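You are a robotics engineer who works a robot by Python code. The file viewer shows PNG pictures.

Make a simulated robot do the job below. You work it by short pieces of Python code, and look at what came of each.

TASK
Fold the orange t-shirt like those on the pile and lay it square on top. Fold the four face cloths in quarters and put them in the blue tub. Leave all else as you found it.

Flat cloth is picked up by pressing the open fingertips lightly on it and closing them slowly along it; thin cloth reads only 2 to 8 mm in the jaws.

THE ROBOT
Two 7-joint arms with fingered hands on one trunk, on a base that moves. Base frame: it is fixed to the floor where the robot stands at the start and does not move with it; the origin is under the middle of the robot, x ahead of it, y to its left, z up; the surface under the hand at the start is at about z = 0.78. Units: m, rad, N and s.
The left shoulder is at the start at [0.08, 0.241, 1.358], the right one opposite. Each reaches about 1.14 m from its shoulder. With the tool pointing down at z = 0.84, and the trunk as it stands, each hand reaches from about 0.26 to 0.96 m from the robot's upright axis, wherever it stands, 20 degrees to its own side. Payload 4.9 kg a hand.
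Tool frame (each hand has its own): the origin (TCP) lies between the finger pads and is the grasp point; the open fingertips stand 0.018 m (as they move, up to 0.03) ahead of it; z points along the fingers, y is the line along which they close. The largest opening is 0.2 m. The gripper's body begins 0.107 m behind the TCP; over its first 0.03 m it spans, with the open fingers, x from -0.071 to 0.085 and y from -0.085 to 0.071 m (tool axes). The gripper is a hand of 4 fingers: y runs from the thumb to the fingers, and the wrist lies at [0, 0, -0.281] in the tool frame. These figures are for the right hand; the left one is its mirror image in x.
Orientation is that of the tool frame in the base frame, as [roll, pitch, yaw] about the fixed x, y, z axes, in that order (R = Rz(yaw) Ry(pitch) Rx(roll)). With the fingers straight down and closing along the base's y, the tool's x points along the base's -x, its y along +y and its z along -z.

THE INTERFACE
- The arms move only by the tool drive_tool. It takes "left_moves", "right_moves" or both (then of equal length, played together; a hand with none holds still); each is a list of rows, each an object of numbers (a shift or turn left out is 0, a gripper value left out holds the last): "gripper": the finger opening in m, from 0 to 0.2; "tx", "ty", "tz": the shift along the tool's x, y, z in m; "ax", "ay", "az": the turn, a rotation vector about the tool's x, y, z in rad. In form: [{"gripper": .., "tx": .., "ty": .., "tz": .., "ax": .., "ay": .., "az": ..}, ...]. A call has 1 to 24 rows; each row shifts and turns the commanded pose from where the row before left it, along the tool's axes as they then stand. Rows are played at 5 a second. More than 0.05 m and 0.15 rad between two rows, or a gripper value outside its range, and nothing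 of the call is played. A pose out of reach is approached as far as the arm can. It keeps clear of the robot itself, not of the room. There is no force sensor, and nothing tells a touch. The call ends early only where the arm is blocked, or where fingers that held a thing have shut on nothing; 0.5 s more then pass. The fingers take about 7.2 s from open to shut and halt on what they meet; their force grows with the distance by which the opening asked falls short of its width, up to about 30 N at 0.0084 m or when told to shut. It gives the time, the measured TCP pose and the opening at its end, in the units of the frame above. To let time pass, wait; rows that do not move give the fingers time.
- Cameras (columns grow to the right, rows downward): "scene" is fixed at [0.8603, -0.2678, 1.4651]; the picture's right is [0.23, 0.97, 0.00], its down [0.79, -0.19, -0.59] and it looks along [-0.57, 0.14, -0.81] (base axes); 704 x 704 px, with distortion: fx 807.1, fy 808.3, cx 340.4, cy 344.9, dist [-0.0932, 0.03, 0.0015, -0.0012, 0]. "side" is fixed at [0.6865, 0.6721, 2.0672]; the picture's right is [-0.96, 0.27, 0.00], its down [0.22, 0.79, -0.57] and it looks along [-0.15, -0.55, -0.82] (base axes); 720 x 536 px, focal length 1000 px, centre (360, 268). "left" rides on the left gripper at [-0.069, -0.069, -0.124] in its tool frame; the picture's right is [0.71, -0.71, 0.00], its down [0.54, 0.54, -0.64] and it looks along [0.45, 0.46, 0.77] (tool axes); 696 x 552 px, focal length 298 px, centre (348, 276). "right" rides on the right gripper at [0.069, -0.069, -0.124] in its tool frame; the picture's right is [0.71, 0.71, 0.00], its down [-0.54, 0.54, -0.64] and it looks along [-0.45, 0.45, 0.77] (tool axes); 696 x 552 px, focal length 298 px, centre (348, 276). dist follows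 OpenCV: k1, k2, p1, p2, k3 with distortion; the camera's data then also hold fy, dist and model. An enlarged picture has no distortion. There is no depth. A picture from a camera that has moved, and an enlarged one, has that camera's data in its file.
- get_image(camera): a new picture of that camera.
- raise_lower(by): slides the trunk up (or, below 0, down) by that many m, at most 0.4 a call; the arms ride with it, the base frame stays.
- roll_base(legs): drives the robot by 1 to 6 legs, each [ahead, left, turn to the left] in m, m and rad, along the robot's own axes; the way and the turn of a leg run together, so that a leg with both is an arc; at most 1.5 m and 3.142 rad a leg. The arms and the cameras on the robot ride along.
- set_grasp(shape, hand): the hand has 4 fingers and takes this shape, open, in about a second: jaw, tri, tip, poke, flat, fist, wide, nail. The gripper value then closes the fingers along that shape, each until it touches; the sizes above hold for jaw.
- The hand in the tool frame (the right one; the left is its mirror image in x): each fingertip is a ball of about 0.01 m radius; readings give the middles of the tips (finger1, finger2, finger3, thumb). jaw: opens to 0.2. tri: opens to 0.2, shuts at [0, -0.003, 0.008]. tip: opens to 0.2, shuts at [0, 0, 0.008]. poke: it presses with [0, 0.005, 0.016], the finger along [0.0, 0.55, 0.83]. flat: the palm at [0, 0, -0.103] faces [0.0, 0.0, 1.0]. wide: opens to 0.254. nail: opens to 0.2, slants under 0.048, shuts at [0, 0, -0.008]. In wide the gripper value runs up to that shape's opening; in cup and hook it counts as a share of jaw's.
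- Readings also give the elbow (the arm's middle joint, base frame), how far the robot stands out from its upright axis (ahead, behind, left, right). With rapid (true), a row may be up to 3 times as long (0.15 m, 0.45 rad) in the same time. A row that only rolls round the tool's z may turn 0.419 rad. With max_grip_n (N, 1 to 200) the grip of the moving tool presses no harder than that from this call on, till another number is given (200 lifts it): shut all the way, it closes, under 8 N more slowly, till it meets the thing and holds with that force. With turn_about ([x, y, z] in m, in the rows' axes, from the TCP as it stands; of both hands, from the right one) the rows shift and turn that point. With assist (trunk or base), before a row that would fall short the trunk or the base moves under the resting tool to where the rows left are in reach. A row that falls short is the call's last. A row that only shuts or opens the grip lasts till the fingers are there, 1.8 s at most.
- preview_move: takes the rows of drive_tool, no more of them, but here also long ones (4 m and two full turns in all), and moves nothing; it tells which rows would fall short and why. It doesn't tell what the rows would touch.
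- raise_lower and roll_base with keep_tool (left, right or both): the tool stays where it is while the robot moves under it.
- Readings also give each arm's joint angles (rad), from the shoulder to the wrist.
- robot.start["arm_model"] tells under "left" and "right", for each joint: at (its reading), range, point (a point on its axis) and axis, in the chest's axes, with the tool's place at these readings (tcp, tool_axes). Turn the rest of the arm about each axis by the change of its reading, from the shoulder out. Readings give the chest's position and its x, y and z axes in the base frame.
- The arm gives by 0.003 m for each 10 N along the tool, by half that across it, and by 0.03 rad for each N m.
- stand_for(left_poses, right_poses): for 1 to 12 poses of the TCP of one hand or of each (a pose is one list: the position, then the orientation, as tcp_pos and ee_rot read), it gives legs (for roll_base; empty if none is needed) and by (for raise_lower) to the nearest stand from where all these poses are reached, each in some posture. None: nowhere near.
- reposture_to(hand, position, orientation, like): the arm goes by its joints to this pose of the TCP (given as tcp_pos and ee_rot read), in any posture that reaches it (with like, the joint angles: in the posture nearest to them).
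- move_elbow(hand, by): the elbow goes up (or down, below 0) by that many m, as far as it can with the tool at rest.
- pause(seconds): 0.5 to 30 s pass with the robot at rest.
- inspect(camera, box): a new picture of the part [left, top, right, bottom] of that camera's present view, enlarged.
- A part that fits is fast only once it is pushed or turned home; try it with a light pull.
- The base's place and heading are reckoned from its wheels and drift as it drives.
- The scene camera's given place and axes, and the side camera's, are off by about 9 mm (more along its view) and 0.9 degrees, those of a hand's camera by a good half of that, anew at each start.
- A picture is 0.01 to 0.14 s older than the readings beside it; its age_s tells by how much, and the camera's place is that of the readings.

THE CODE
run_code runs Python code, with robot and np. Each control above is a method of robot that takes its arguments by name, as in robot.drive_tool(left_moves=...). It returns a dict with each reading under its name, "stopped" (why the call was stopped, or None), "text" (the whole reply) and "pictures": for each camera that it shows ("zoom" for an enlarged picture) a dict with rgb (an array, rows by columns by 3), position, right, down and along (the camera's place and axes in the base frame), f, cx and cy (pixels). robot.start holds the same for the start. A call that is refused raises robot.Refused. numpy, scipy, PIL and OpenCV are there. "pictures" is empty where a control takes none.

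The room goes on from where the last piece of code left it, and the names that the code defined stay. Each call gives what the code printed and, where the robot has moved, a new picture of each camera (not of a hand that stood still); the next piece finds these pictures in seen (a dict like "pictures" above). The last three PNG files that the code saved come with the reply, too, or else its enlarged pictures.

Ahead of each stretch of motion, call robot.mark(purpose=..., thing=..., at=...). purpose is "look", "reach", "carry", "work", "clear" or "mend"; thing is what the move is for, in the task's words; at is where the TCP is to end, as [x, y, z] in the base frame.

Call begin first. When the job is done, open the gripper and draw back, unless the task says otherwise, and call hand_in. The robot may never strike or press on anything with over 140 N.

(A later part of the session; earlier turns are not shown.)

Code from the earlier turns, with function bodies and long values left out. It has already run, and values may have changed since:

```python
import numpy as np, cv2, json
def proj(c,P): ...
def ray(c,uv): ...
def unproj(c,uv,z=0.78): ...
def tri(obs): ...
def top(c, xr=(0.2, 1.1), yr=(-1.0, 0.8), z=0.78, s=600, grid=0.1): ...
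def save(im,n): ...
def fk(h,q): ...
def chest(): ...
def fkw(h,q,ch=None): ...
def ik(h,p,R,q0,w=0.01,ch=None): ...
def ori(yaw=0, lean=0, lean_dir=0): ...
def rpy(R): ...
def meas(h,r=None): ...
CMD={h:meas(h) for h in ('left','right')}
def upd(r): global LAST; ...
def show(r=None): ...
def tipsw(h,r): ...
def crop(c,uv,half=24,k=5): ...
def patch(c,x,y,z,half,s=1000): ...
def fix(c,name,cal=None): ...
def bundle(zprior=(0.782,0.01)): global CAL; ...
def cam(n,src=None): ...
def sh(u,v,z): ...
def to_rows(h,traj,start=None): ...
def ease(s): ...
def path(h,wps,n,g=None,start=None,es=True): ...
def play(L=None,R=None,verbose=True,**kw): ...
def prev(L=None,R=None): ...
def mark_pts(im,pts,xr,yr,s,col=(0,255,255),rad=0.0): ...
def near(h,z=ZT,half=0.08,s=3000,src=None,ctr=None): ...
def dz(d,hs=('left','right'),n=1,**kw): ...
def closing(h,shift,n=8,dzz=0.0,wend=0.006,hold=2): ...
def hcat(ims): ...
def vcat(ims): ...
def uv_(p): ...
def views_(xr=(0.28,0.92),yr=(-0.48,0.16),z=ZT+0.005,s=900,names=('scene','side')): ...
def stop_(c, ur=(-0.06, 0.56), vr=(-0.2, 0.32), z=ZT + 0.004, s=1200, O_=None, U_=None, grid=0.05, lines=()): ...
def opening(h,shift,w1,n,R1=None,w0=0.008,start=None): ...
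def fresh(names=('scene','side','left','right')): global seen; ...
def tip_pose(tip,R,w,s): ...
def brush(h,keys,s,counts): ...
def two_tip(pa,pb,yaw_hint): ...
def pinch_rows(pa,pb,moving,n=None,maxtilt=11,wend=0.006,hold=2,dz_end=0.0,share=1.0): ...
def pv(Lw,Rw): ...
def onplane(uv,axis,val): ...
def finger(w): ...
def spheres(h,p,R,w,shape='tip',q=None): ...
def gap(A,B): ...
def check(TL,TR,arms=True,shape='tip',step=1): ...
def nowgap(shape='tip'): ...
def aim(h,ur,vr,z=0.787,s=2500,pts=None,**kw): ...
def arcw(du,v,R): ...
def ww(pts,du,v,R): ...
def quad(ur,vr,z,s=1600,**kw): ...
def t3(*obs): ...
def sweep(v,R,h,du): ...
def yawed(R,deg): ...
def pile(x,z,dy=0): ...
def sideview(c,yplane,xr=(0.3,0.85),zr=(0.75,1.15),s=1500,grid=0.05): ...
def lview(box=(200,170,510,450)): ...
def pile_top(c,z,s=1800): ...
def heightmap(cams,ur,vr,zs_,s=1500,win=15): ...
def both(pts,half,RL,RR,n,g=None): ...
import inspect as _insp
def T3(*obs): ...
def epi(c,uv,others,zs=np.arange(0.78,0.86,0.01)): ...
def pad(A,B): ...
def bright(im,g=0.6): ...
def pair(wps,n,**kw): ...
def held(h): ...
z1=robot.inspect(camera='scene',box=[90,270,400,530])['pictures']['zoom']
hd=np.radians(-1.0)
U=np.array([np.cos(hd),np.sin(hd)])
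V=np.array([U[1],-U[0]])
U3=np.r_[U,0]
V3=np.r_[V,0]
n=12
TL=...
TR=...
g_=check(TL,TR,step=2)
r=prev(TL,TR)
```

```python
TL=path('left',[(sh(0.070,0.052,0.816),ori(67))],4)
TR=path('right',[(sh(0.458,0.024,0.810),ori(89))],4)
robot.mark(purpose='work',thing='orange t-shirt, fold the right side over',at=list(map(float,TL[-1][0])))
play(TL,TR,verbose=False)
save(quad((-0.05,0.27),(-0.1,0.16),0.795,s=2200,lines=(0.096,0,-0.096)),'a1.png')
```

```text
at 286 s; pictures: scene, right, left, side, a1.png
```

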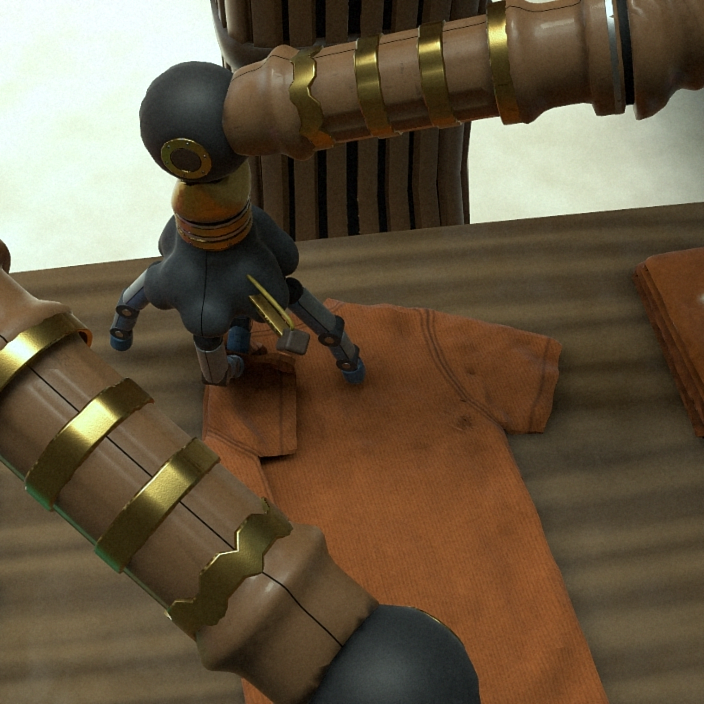

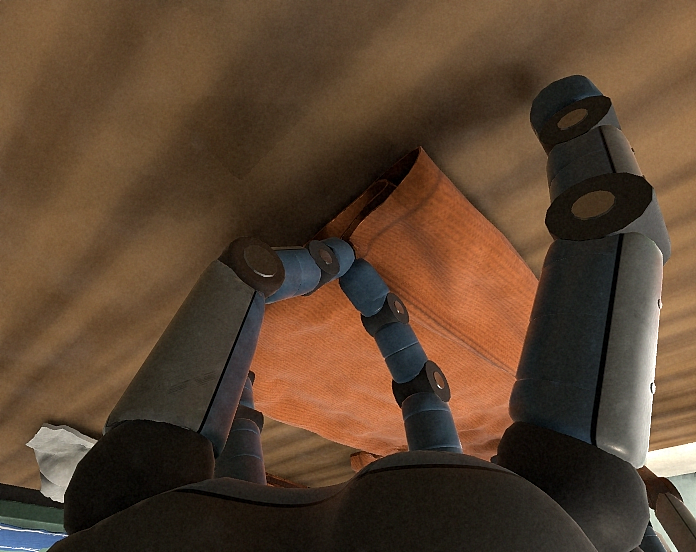

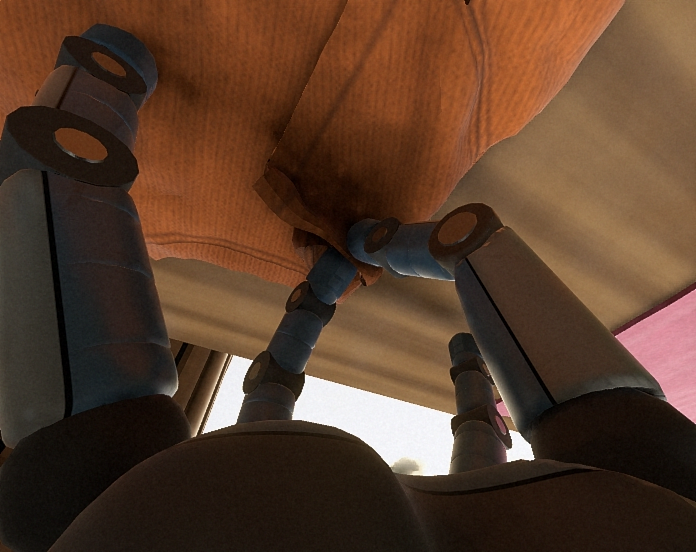

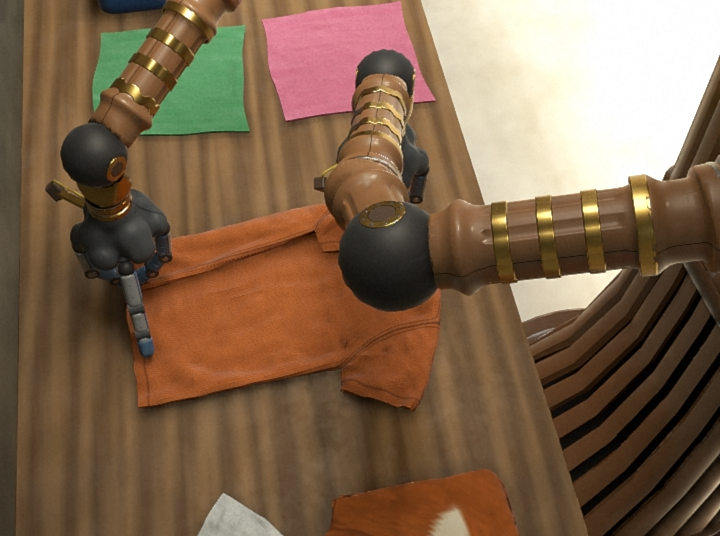

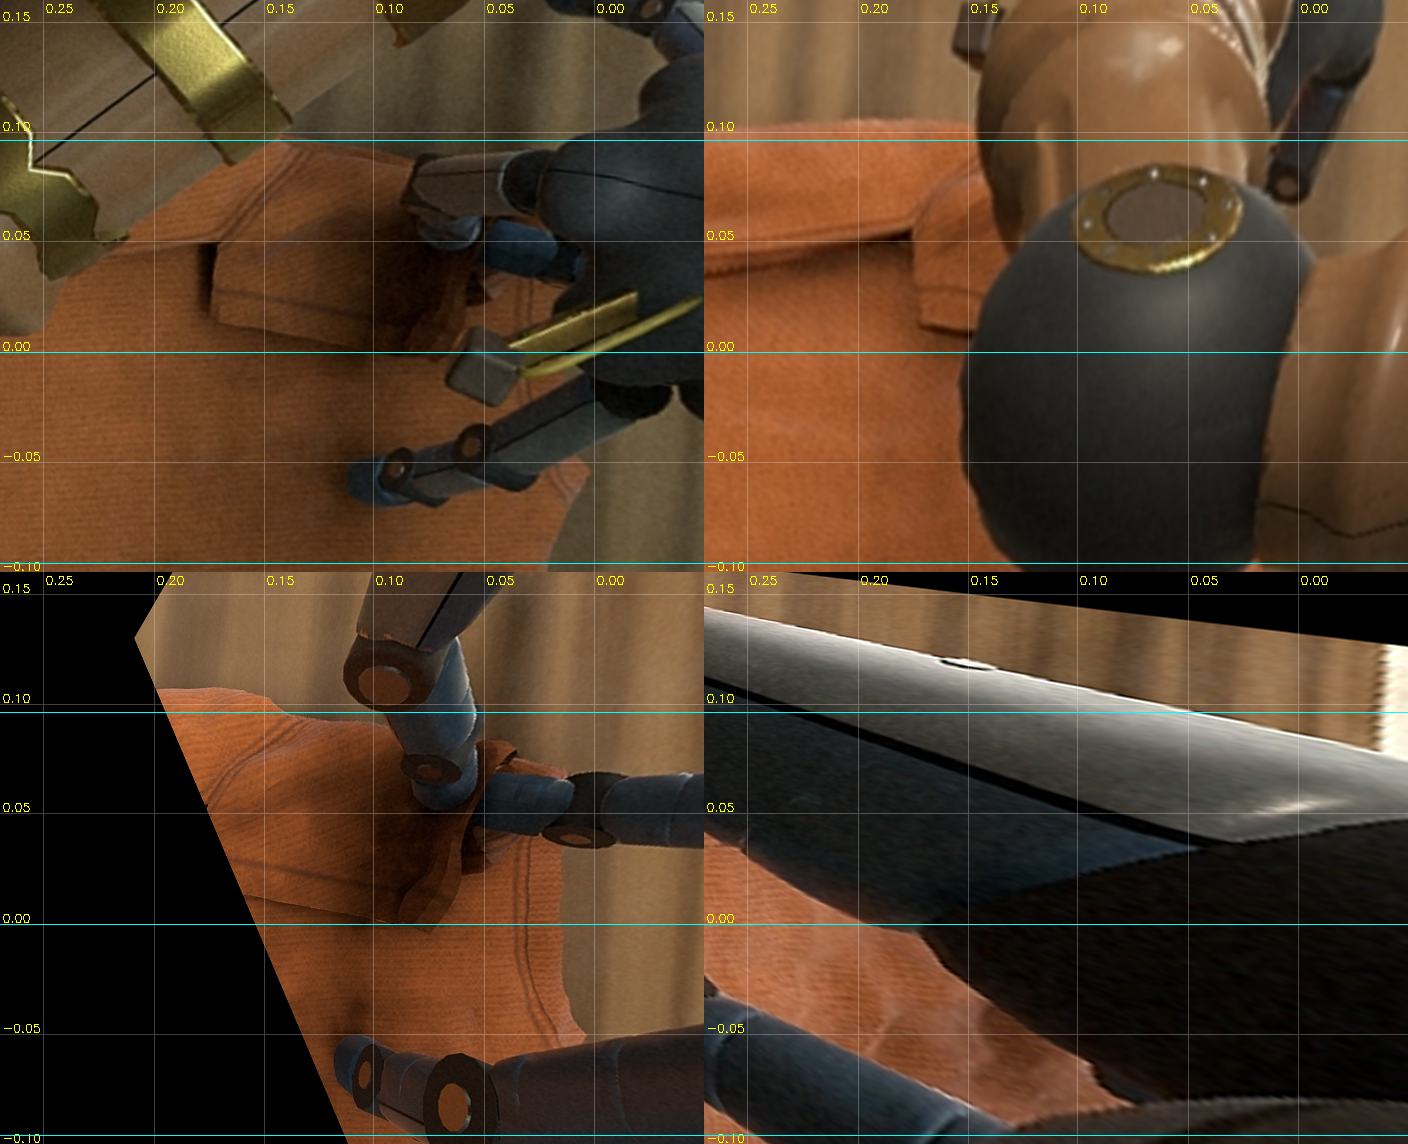

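```python
OL=opening('left',[0,0.004,0.0],0.036,5)
TL=OL+path('left',[(sh(0.072,0.035,0.85),ori(67)),(sh(0.075,0.005,0.865),ori(67))],5,start=OL[-1][:2])
robot.mark(purpose='mend',thing='orange t-shirt, regrip the right sleeve at its tip',at=list(map(float,TL[-1][0])))
play(TL,None,verbose=False)
save(quad((-0.05,0.27),(-0.1,0.16),0.795,s=2200,lines=(0.096,0,-0.096)),'a1.png')
z4=robot.inspect(camera='left',box=[240,50,520,290])['pictures']['zoom']; Z4=fix(z4,'left'); save(bright(z4['rgb'],0.7),'a2.png')
z1=robot.inspect(camera='scene',box=[180,300,360,480])['pictures']['zoom']; Z1=fix(z1,'scene'); save(bright(z1['rgb'],0.7),'a3.png')
```

```text
at 289 s; pictures: scene, left, side, a1.png, a2.png, a3.png
```

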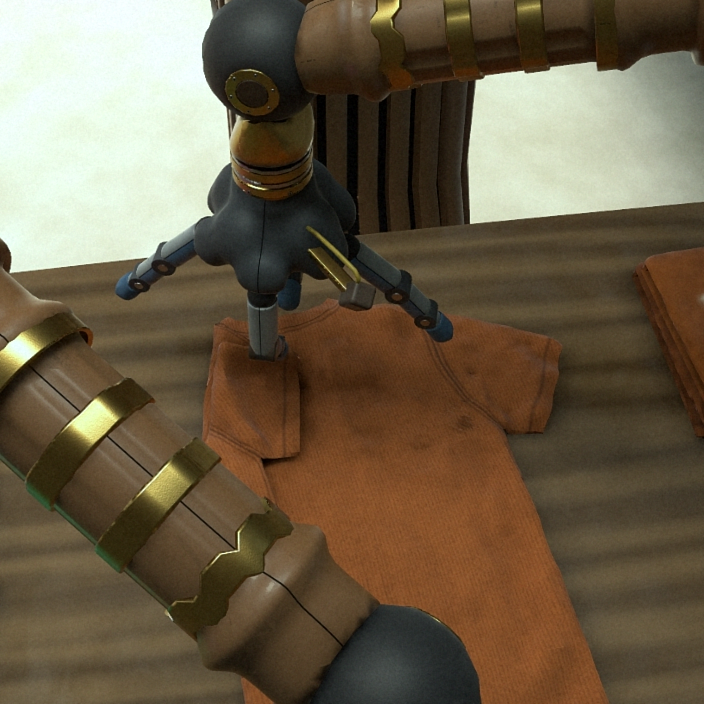

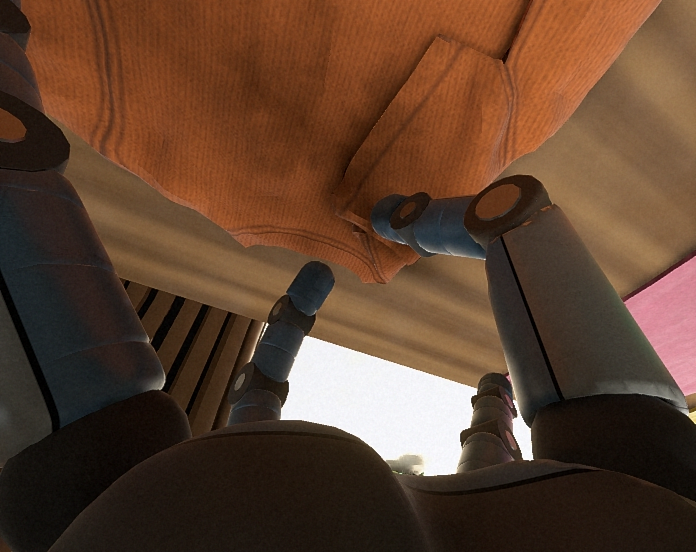

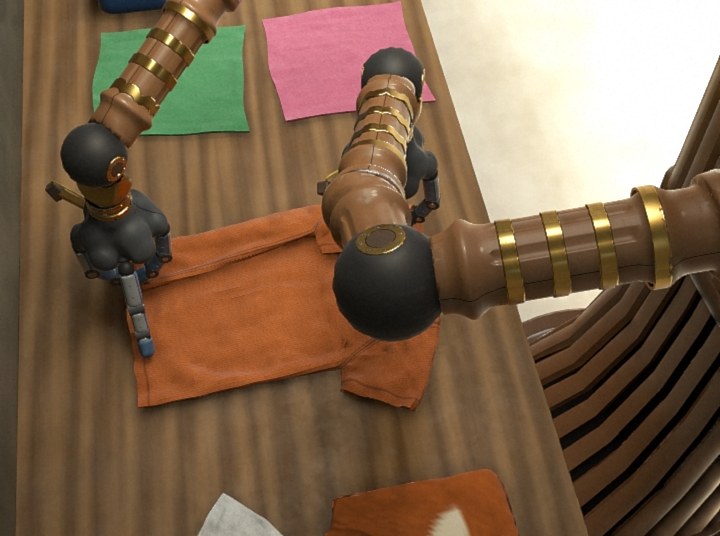

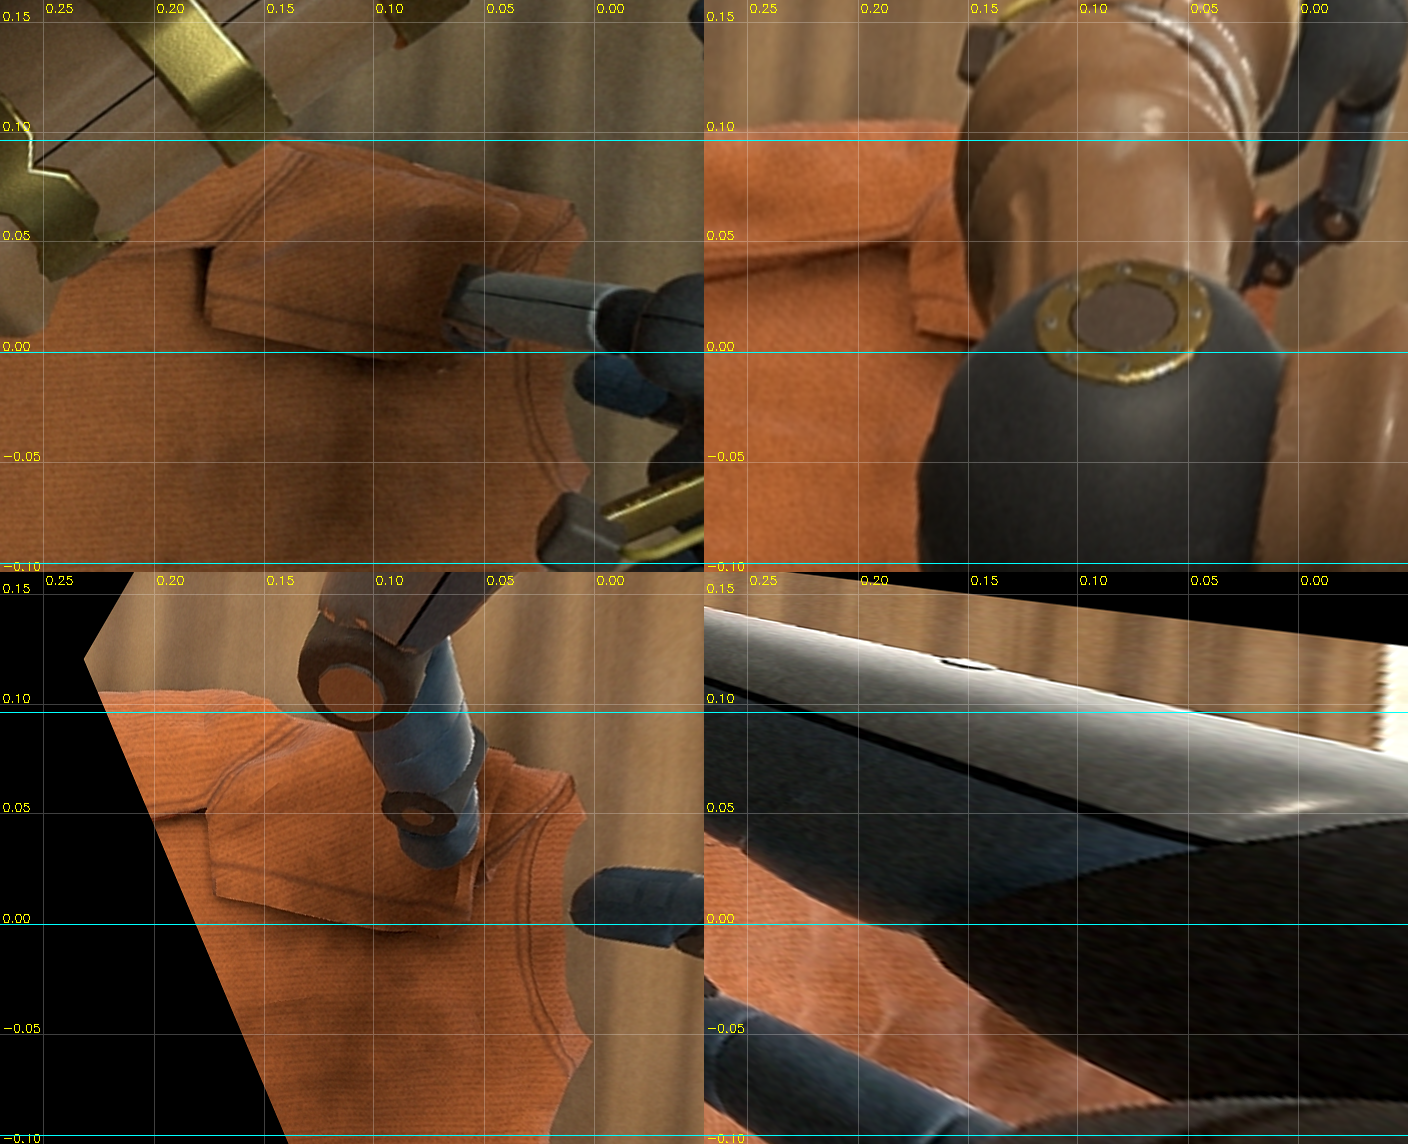

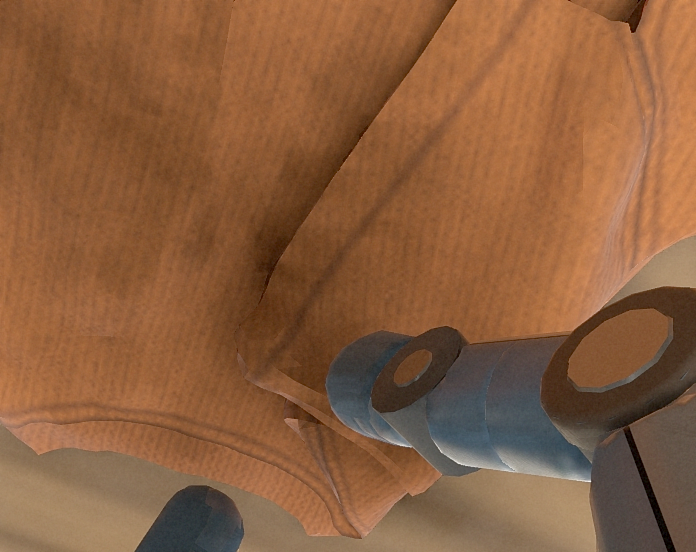

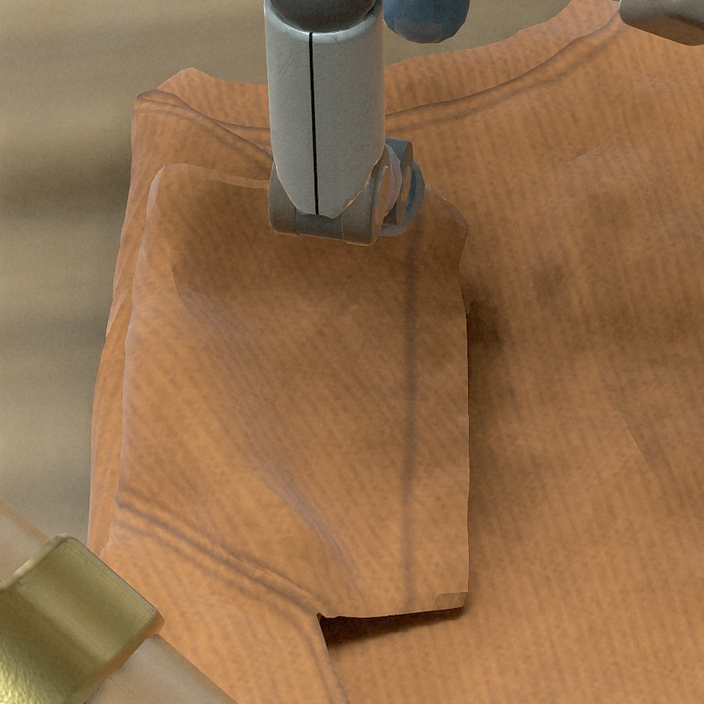

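```python
def T3(*obs):
    p,e=tri([(c,np.array(uv,float)) for c,uv in obs]); print(p.round(4),'uv',uv_(p).round(4),e); return p
T3((Z4,(238,350)),(Z1,(468,230)))
T3((cam('left'),(438,36)),(Z1,(468,604)))
T3((Z4,(633,33)),(Z1,(321,615)))
T3((Z4,(358,538)),(Z1,(135,100)))
T3((Z4,(412,496)),(Z1,(163,168)))
print(finger(0.004),finger(0.03))
ims=epi(Z1,[(467,300),(468,400),(466,260),(350,300)],[Z4],zs=np.arange(0.78,0.84,0.01))
save(bright(ims[0],0.7),'a1.png')
```

```text
[ 0.4003 -0.1895  0.7988] uv [ 0.0702 -0.0067] [array([ -3.8, -14.6]), array([-12.3, -12. ])]
[ 0.5029 -0.2113  0.7884] uv [0.1732 0.0133] [array([-1.9, -3.5]), array([-7.6, -2.4])]
[ 0.5049 -0.2463  0.8031] uv [0.1758 0.0482] [array([-2.4, -7.5]), array([-6.1, -3.3])]
[ 0.3367 -0.2634  0.7917] uv [0.0079 0.0683] [array([ 0.7, -2. ]), array([-0.6, -3.1])]
[ 0.3777 -0.2602  0.8151] uv [0.0488 0.0644] [array([ 0.5, -2.4]), array([-1.1, -3.1])]
[[ 0.056  -0.103 ]
 [ 0.0534 -0.0461]
 [ 0.0278 -0.0177]
 [ 0.012   0.008 ]] [[ 0.056  -0.103 ]
 [ 0.0627 -0.0467]
 [ 0.0393 -0.016 ]
 [ 0.025   0.008 ]]
at 289 s; pictures: a1.png
```

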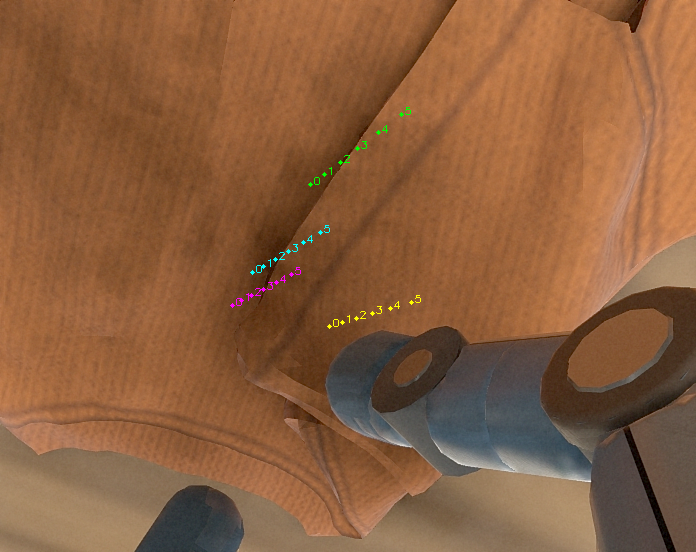

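```python
nv=np.array([-0.19,0.98])   # in (u,v): into the sleeve, square to the cuff
e0=np.array([0.094,-0.002])
a_=e0-0.024*nv; b_=e0+0.030*nv
pa=sh(a_[0],a_[1],0.7932); pb=sh(b_[0],b_[1],0.811)
p0,R0,w0=two_tip(pa,pb,0); print(w0,rpy(R0))
TL=path('left',[(p0+[0,0.004,0.035],R0),(p0,R0)],19,g=w0)
PR=pinch_rows(pa,pb,'a',n=8,maxtilt=27)
g_=check(TL+PR,None,step=3); r=prev(TL+PR,None)
print([round(np.linalg.norm([a['ax'],a['ay'],a['az']]),3) for a in to_rows('left',TL+PR)])
print([ (uv_(p).round(3),round(p[2],4)) for p,_,_ in PR])
```

```text
0.03676824816743951 [2.8226575313772884, 2.220446049250313e-16, -0.20895501098956126]
gaps mm [124, 138, 148, 161, 171, 146, 147, 148, 150, 150, 150] q {'left': array([ 0.3383,  1.0042, -1.8594,  1.8766,  1.0155, -1.0375, -0.1563]), 'right': array([ 0.5742,  1.3279, -1.8625,  1.2066,  1.4367, -1.2159, -2.432 ])}
every row is in reach
left fingertips at the last pose, as now bent (base frame): [[0.279, -0.173, 0.82], [0.414, -0.238, 0.813], [0.564, -0.234, 0.819], [0.425, -0.189, 0.787]]
[np.float64(0.049), np.float64(0.066), np.float64(0.081), np.float64(0.094), np.float64(0.104), np.float64(0.113), np.float64(0.12), np.float64(0.125), np.float64(0.128), np.float64(0.129), np.float64(0.128), np.float64(0.125), np.float64(0.12), np.float64(0.113), np.float64(0.104), np.float64(0.094), np.float64(0.081), np.float64(0.009), np.float64(0.0), np.float64(0.029), np.float64(0.035), np.float64(0.044), np.float64(0.044), np.float64(0.0), np.float64(0.0), np.float64(0.0), np.float64(0.0), np.float64(0.0), np.float64(0.0)]
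[(array([0.093, 0.001]), np.float64(0.8096)), (array([0.093, 0.003]), np.float64(0.8095)), (array([0.093, 0.005]), np.float64(0.8094)), (array([0.092, 0.007]), np.float64(0.809)), (array([0.092, 0.009]), np.float64(0.808)), (array([0.091, 0.011]), np.float64(0.807)), (array([0.091, 0.012]), np.float64(0.8062)), (array([0.091, 0.012]), np.float64(0.8062)), (array([0.091, 0.012]), np.float64(0.8062)), (array([0.091, 0.012]), np.float64(0.8062))]
at 289 s; pictures: scene, side
```

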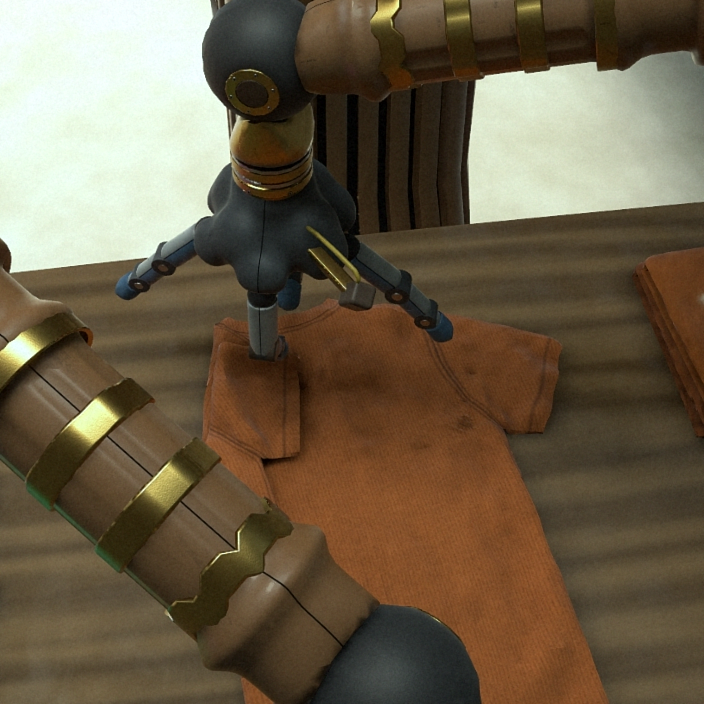

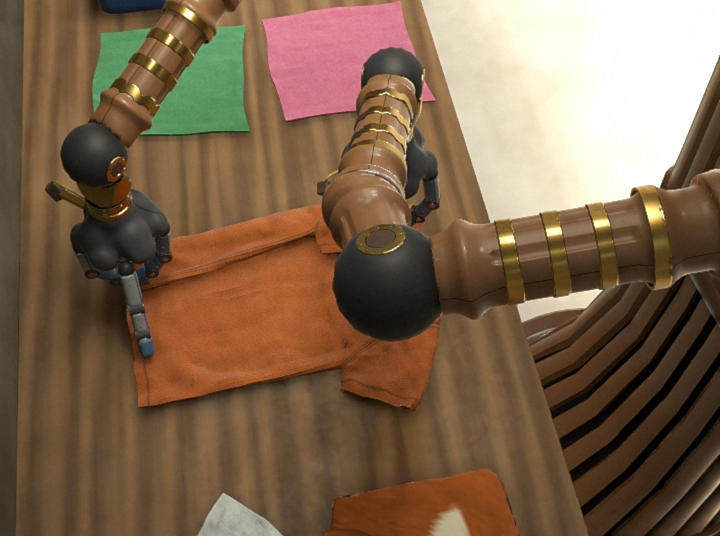

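```python
TL=path('left',[(p0+[0,0.004,0.03],R0)],17,g=w0); TL+=path('left',[(p0,R0)],3,start=TL[-1][:2])
robot.mark(purpose='mend',thing='orange t-shirt, pinch the right cuff',at=list(map(float,PR[-1][0])))
play(TL+PR,None)
if held('left'):
    TL=path('left',[(sh(0.095,0.022,0.865),ori(168,18,258))],4)
    play(TL,None,verbose=False)
```

```text
t 296.4 stopped None
left [ 0.4198 -0.2095  0.8079] err [-1.2 -0.4  1.7] rot [ 0.1 -0.2 -0. ] grip 0.0121 q [0.335, 1.019, -1.871, 1.888, 1.009, -1.028, -0.134]
right [ 0.7873 -0.2255  0.8105] err [-0.2  1.5  0.5] rot [-0.1  0.2  0.2] grip 0.0124 q [0.572, 1.33, -1.862, 1.213, 1.436, -1.22, -2.428]
left tips [[-0.1198, 0.0001, 0.0043], [0.0001, 0.009, 0.0043], [0.1284, 0.0002, 0.0008], [-0.0007, -0.0101, 0.0056]]
at 298 s; pictures: scene, left, side
```

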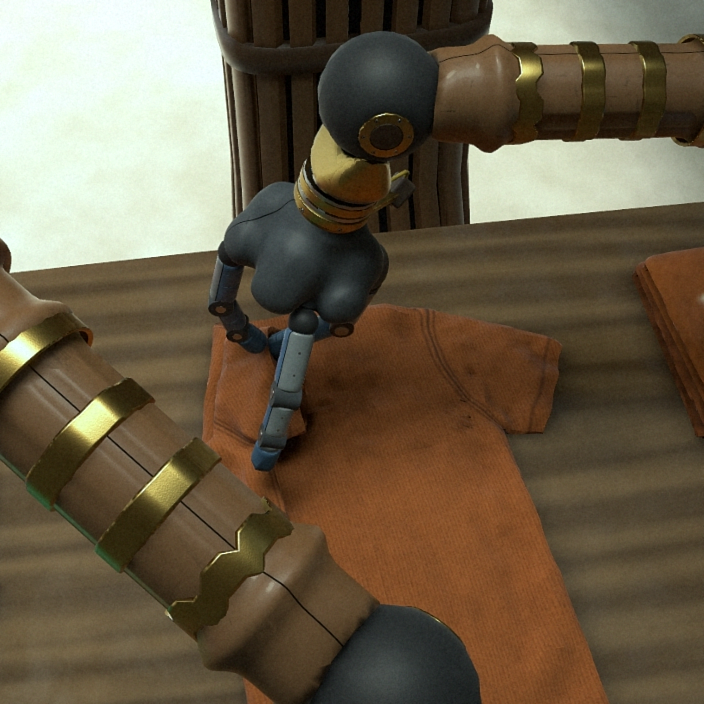

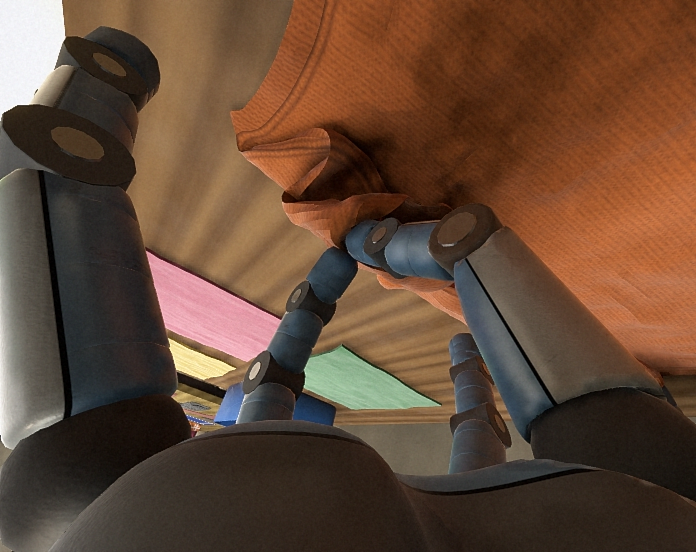

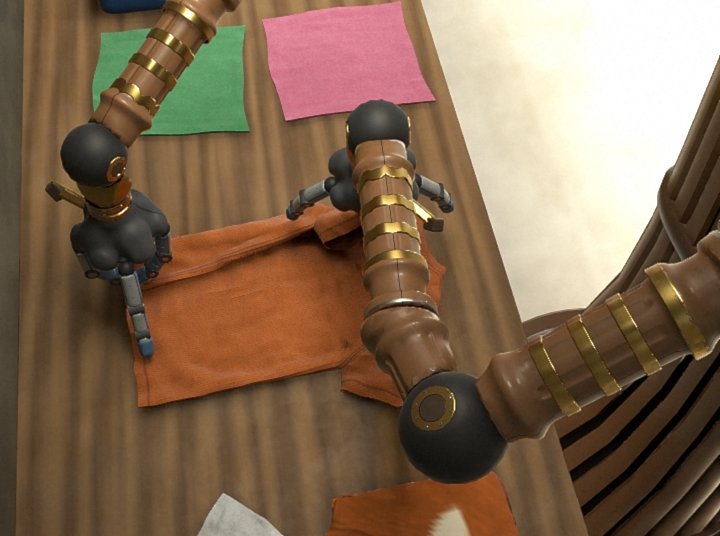

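```python
n=9
TL=path('left',[(sh(0.108,0.10,0.915),ori(175,10,265)),(sh(0.112,0.195,0.893),ori(185,10,275))],n)
TR=path('right',[(sh(0.458,0.06,0.855),ori(89)),(sh(0.457,0.118,0.862),ori(89))],n)
g_=check(TL,TR,step=2); r=prev(TL,TR)
if 'every row' in r['text'] and g_>20:
    robot.mark(purpose='mend',thing='orange t-shirt, draw the pleat out of the right shoulder',at=list(map(float,TL[-1][0])))
    play(TL,TR,verbose=False)
```

```text
gaps mm [140, 133, 94, 71, 61] q {'left': array([-0.3246,  1.2182, -1.5639,  1.4091,  1.1754, -1.3538,  0.2638]), 'right': array([ 0.73  ,  1.4005, -1.8424,  1.2766,  1.4811, -1.2626, -2.5403])}
every row is in reach
left fingertips at the last pose, as now bent (base frame): [[0.323, -0.404, 0.889], [0.439, -0.402, 0.892], [0.553, -0.384, 0.889], [0.437, -0.384, 0.888]]
right fingertips at the last pose, as now bent (base frame): [[0.784, -0.436, 0.857], [0.781, -0.322, 0.861], [0.787, -0.195, 0.859], [0.796, -0.32, 0.856]]
at 301 s; pictures: scene, right, left, side
```

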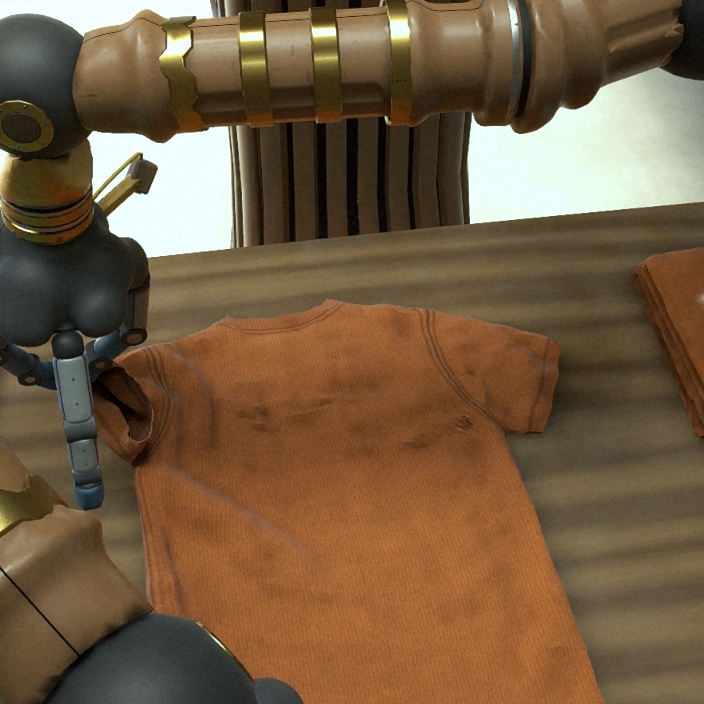

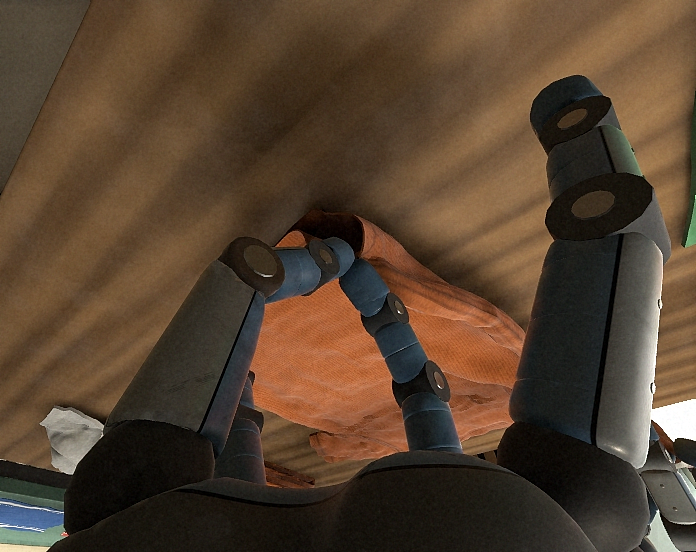

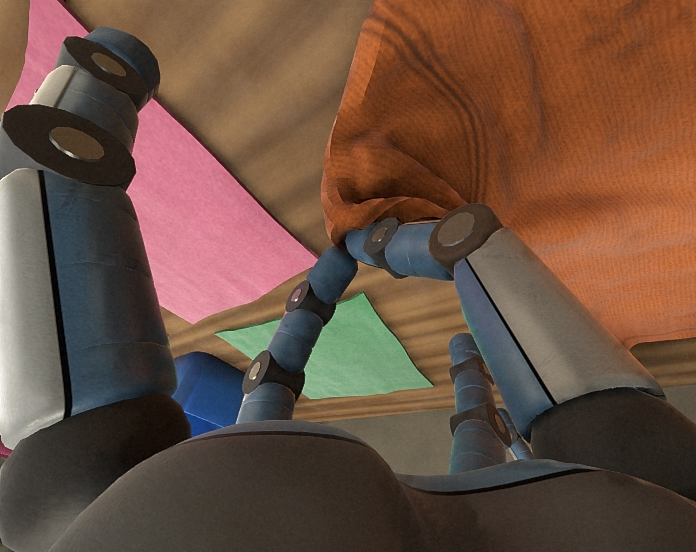

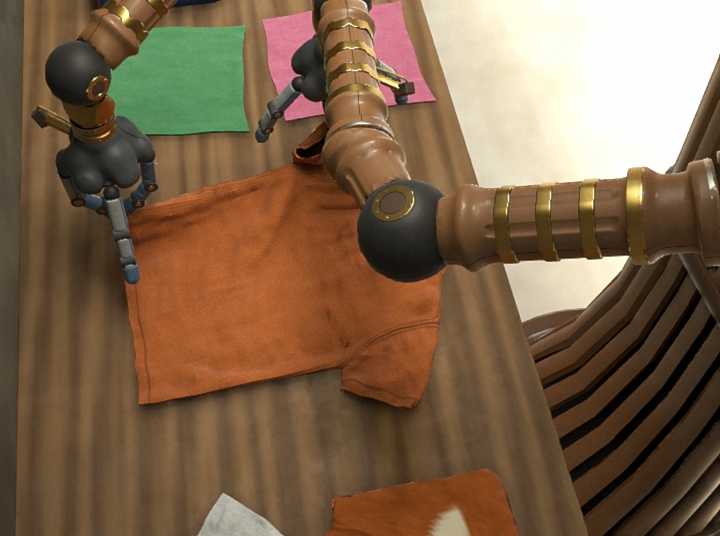

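```python
n=14
TL=path('left',[(sh(0.114,0.145,0.915),ori(180,12,270)),(sh(0.115,0.09,0.922),ori(176,14,266)),(sh(0.115,0.025,0.895),ori(171,16,261)),(sh(0.115,-0.018,0.85),ori(167,18,257)),(sh(0.115,-0.036,0.818),ori(165,20,255))],n)
TR=path('right',[(sh(0.458,0.09,0.862),ori(89)),(sh(0.458,0.048,0.845),ori(89)),(sh(0.458,0.024,0.812),ori(89))],n)
print([round(float(np.linalg.norm(a[0]-b[0])),3) for a,b in zip(TL,TR)])
g_=check(TL,TR,step=2); r=prev(TL,TR)
if 'every row' in r['text'] and g_>20:
    robot.mark(purpose='work',thing='orange t-shirt, fold the right side over',at=list(map(float,TL[-1][0])))
    play(TL,TR,verbose=False)
    save(quad((-0.03,0.53),(-0.3,0.2),0.795,s=1200,lines=(0.096,0,-0.096)),'a1.png')
```

```text
[0.354, 0.353, 0.352, 0.351, 0.35, 0.349, 0.349, 0.348, 0.347, 0.347, 0.347, 0.348, 0.348, 0.348]
gaps mm [66, 84, 115, 119, 121, 124, 127, 129] q {'left': array([ 0.357 ,  1.101 , -1.8679,  1.897 ,  1.1014, -1.1266, -0.2123]), 'right': array([ 0.5729,  1.3368, -1.8715,  1.2093,  1.4473, -1.2108, -2.4295])}
every row is in reach
left fingertips at the last pose, as now bent (base frame): [[0.333, -0.134, 0.813], [0.442, -0.171, 0.819], [0.556, -0.194, 0.814], [0.447, -0.154, 0.811]]
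right fingertips at the last pose, as now bent (base frame): [[0.786, -0.342, 0.806], [0.783, -0.228, 0.811], [0.789, -0.101, 0.809], [0.798, -0.226, 0.806]]
at 304 s; pictures: scene, right, left, side, a1.png
```

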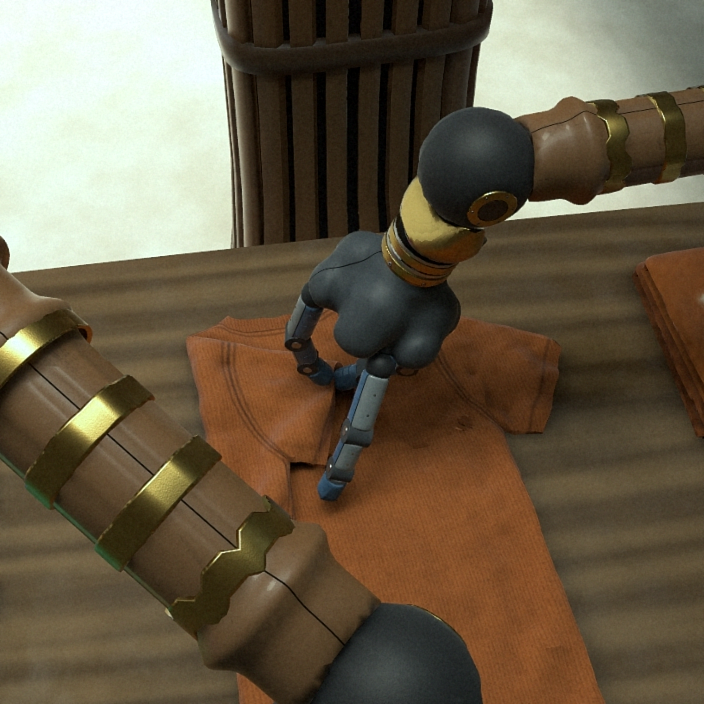

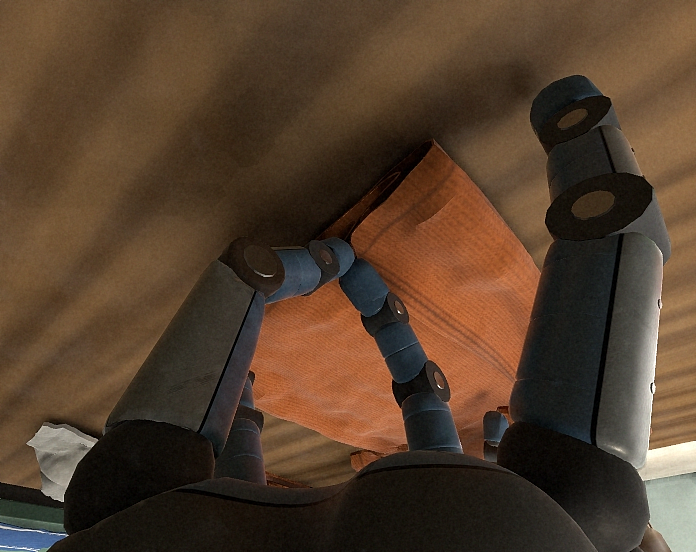

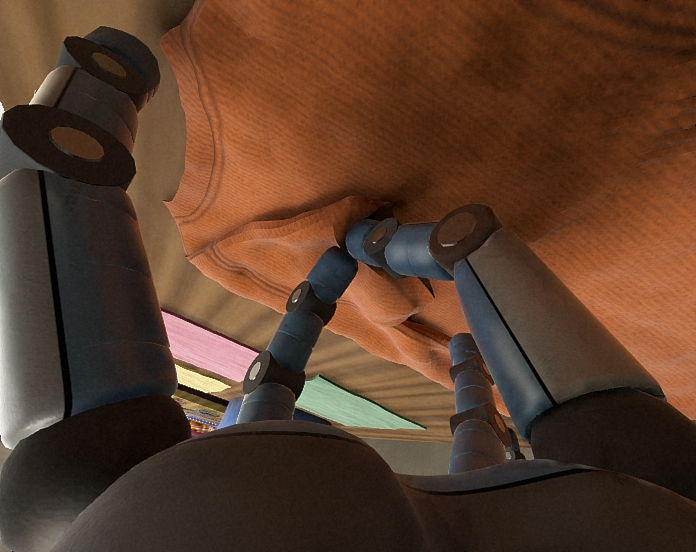

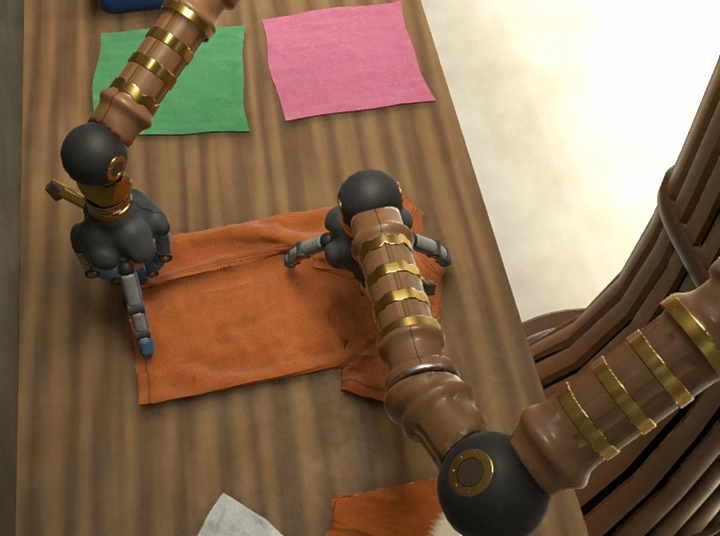

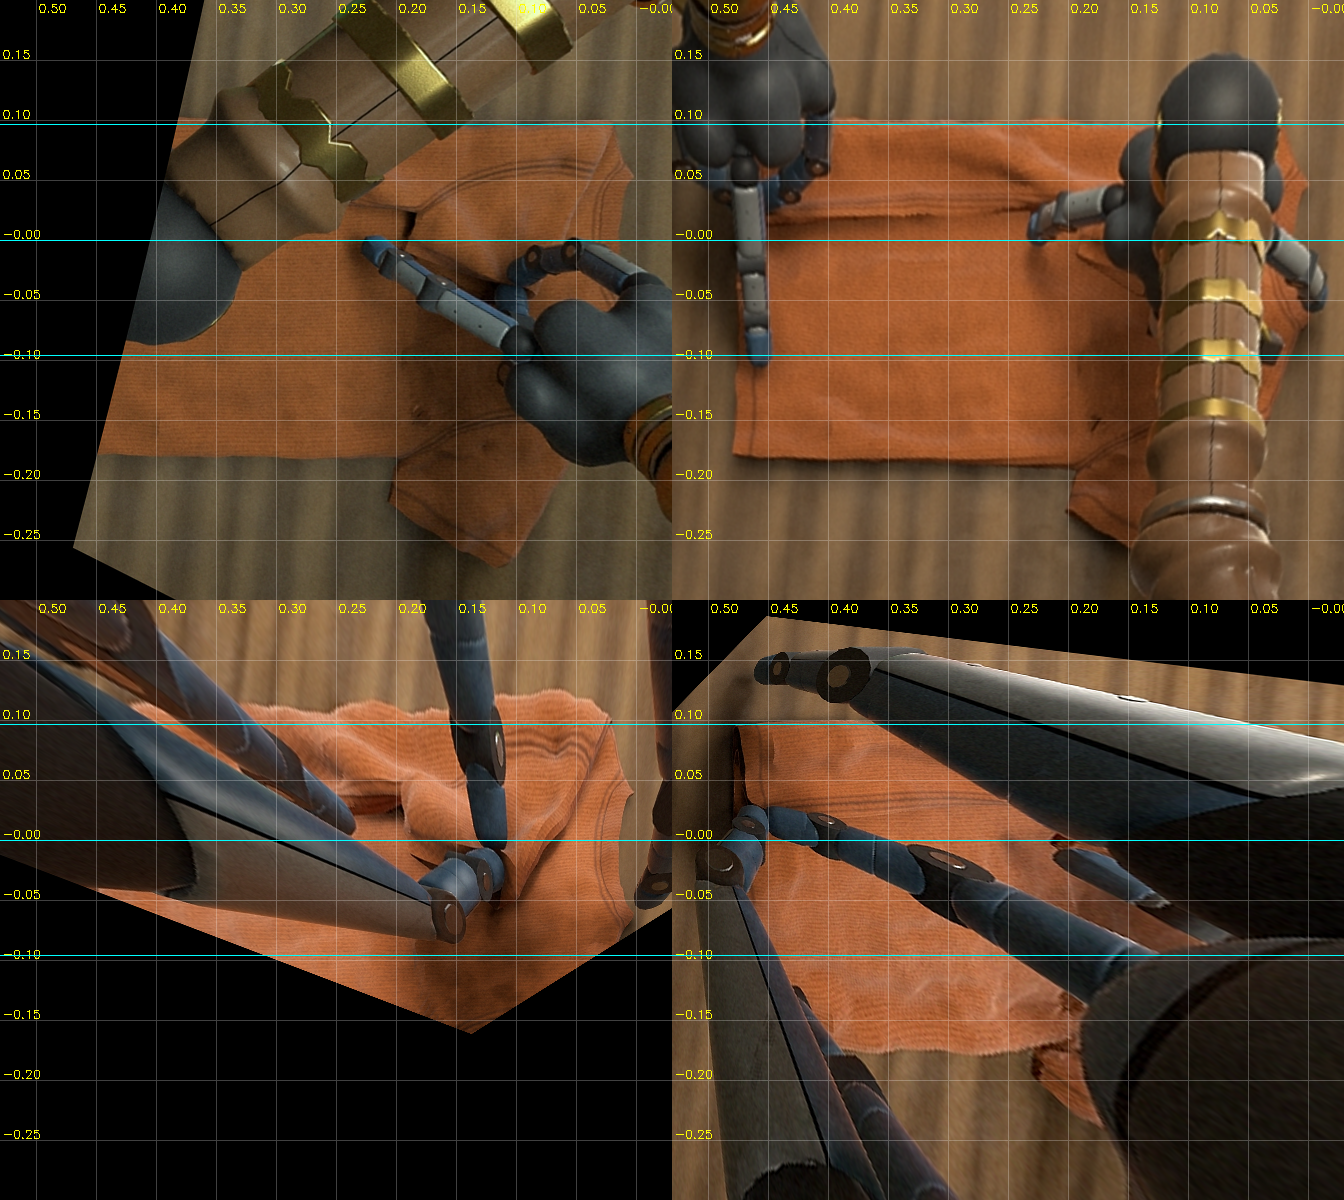

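```python
OL=opening('left',-0.016*V3+[0,0,0.001],0.034,5,R1=ori(165,14,255)); OR=opening('right',0.004*U3+[0,0,0.002],0.034,5)
n=15
TL=OL+path('left',[(sh(0.117,-0.085,0.85),ori(162,8,255)),(sh(0.122,-0.20,0.862),ori(153)),(sh(0.127,-0.258,0.842),ori(150))],n,start=OL[-1][:2])
TR=OR+path('right',[(sh(0.462,0.015,0.85),ori(80)),(sh(0.458,-0.11,0.865),ori(25)),(sh(0.455,-0.173,0.842),ori(-1))],n,start=OR[-1][:2])
g_=check(TL,TR,step=2); r=prev(TL,TR)
print(max(np.linalg.norm([a['ax'],a['ay'],a['az']]) for a in to_rows('right',TR)))
if 'every row' in r['text'] and g_>15:
    robot.mark(purpose='reach',thing='orange t-shirt, left cuff and left hem corner',at=list(map(float,TL[-1][0])))
    play(TL,TR,verbose=False)
    save(quad((-0.03,0.53),(-0.32,0.16),0.787,s=1200,lines=(0.096,0,-0.096)),'a1.png')
    save(hcat([aim('left',(0.04,0.24),(-0.32,-0.16),z=0.784,s=3300),aim('right',(0.36,0.56),(-0.25,-0.09),z=0.784,s=3300)]),'a2.png')
```

```text
gaps mm [127, 127, 126, 130, 127, 132, 137, 94, 59, 39, 35] q {'left': array([ 0.6064,  1.3514, -2.0358,  2.1513,  1.1195, -1.3226, -0.4396]), 'right': array([ 0.2627,  1.3281, -1.7667,  1.1145,  1.4324, -1.2904, -0.658 ])}
every row is in reach
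left fingertips at the last pose, as now bent (base frame): [[0.361, 0.117, 0.837], [0.456, 0.052, 0.839], [0.561, 0.002, 0.837], [0.466, 0.069, 0.838]]
right fingertips at the last pose, as now bent (base frame): [[0.671, -0.027, 0.835], [0.785, -0.025, 0.84], [0.912, -0.03, 0.838], [0.787, -0.04, 0.835]]
0.13599605531539816
at 309 s; pictures: scene, right, left, side, a1.png, a2.png
```

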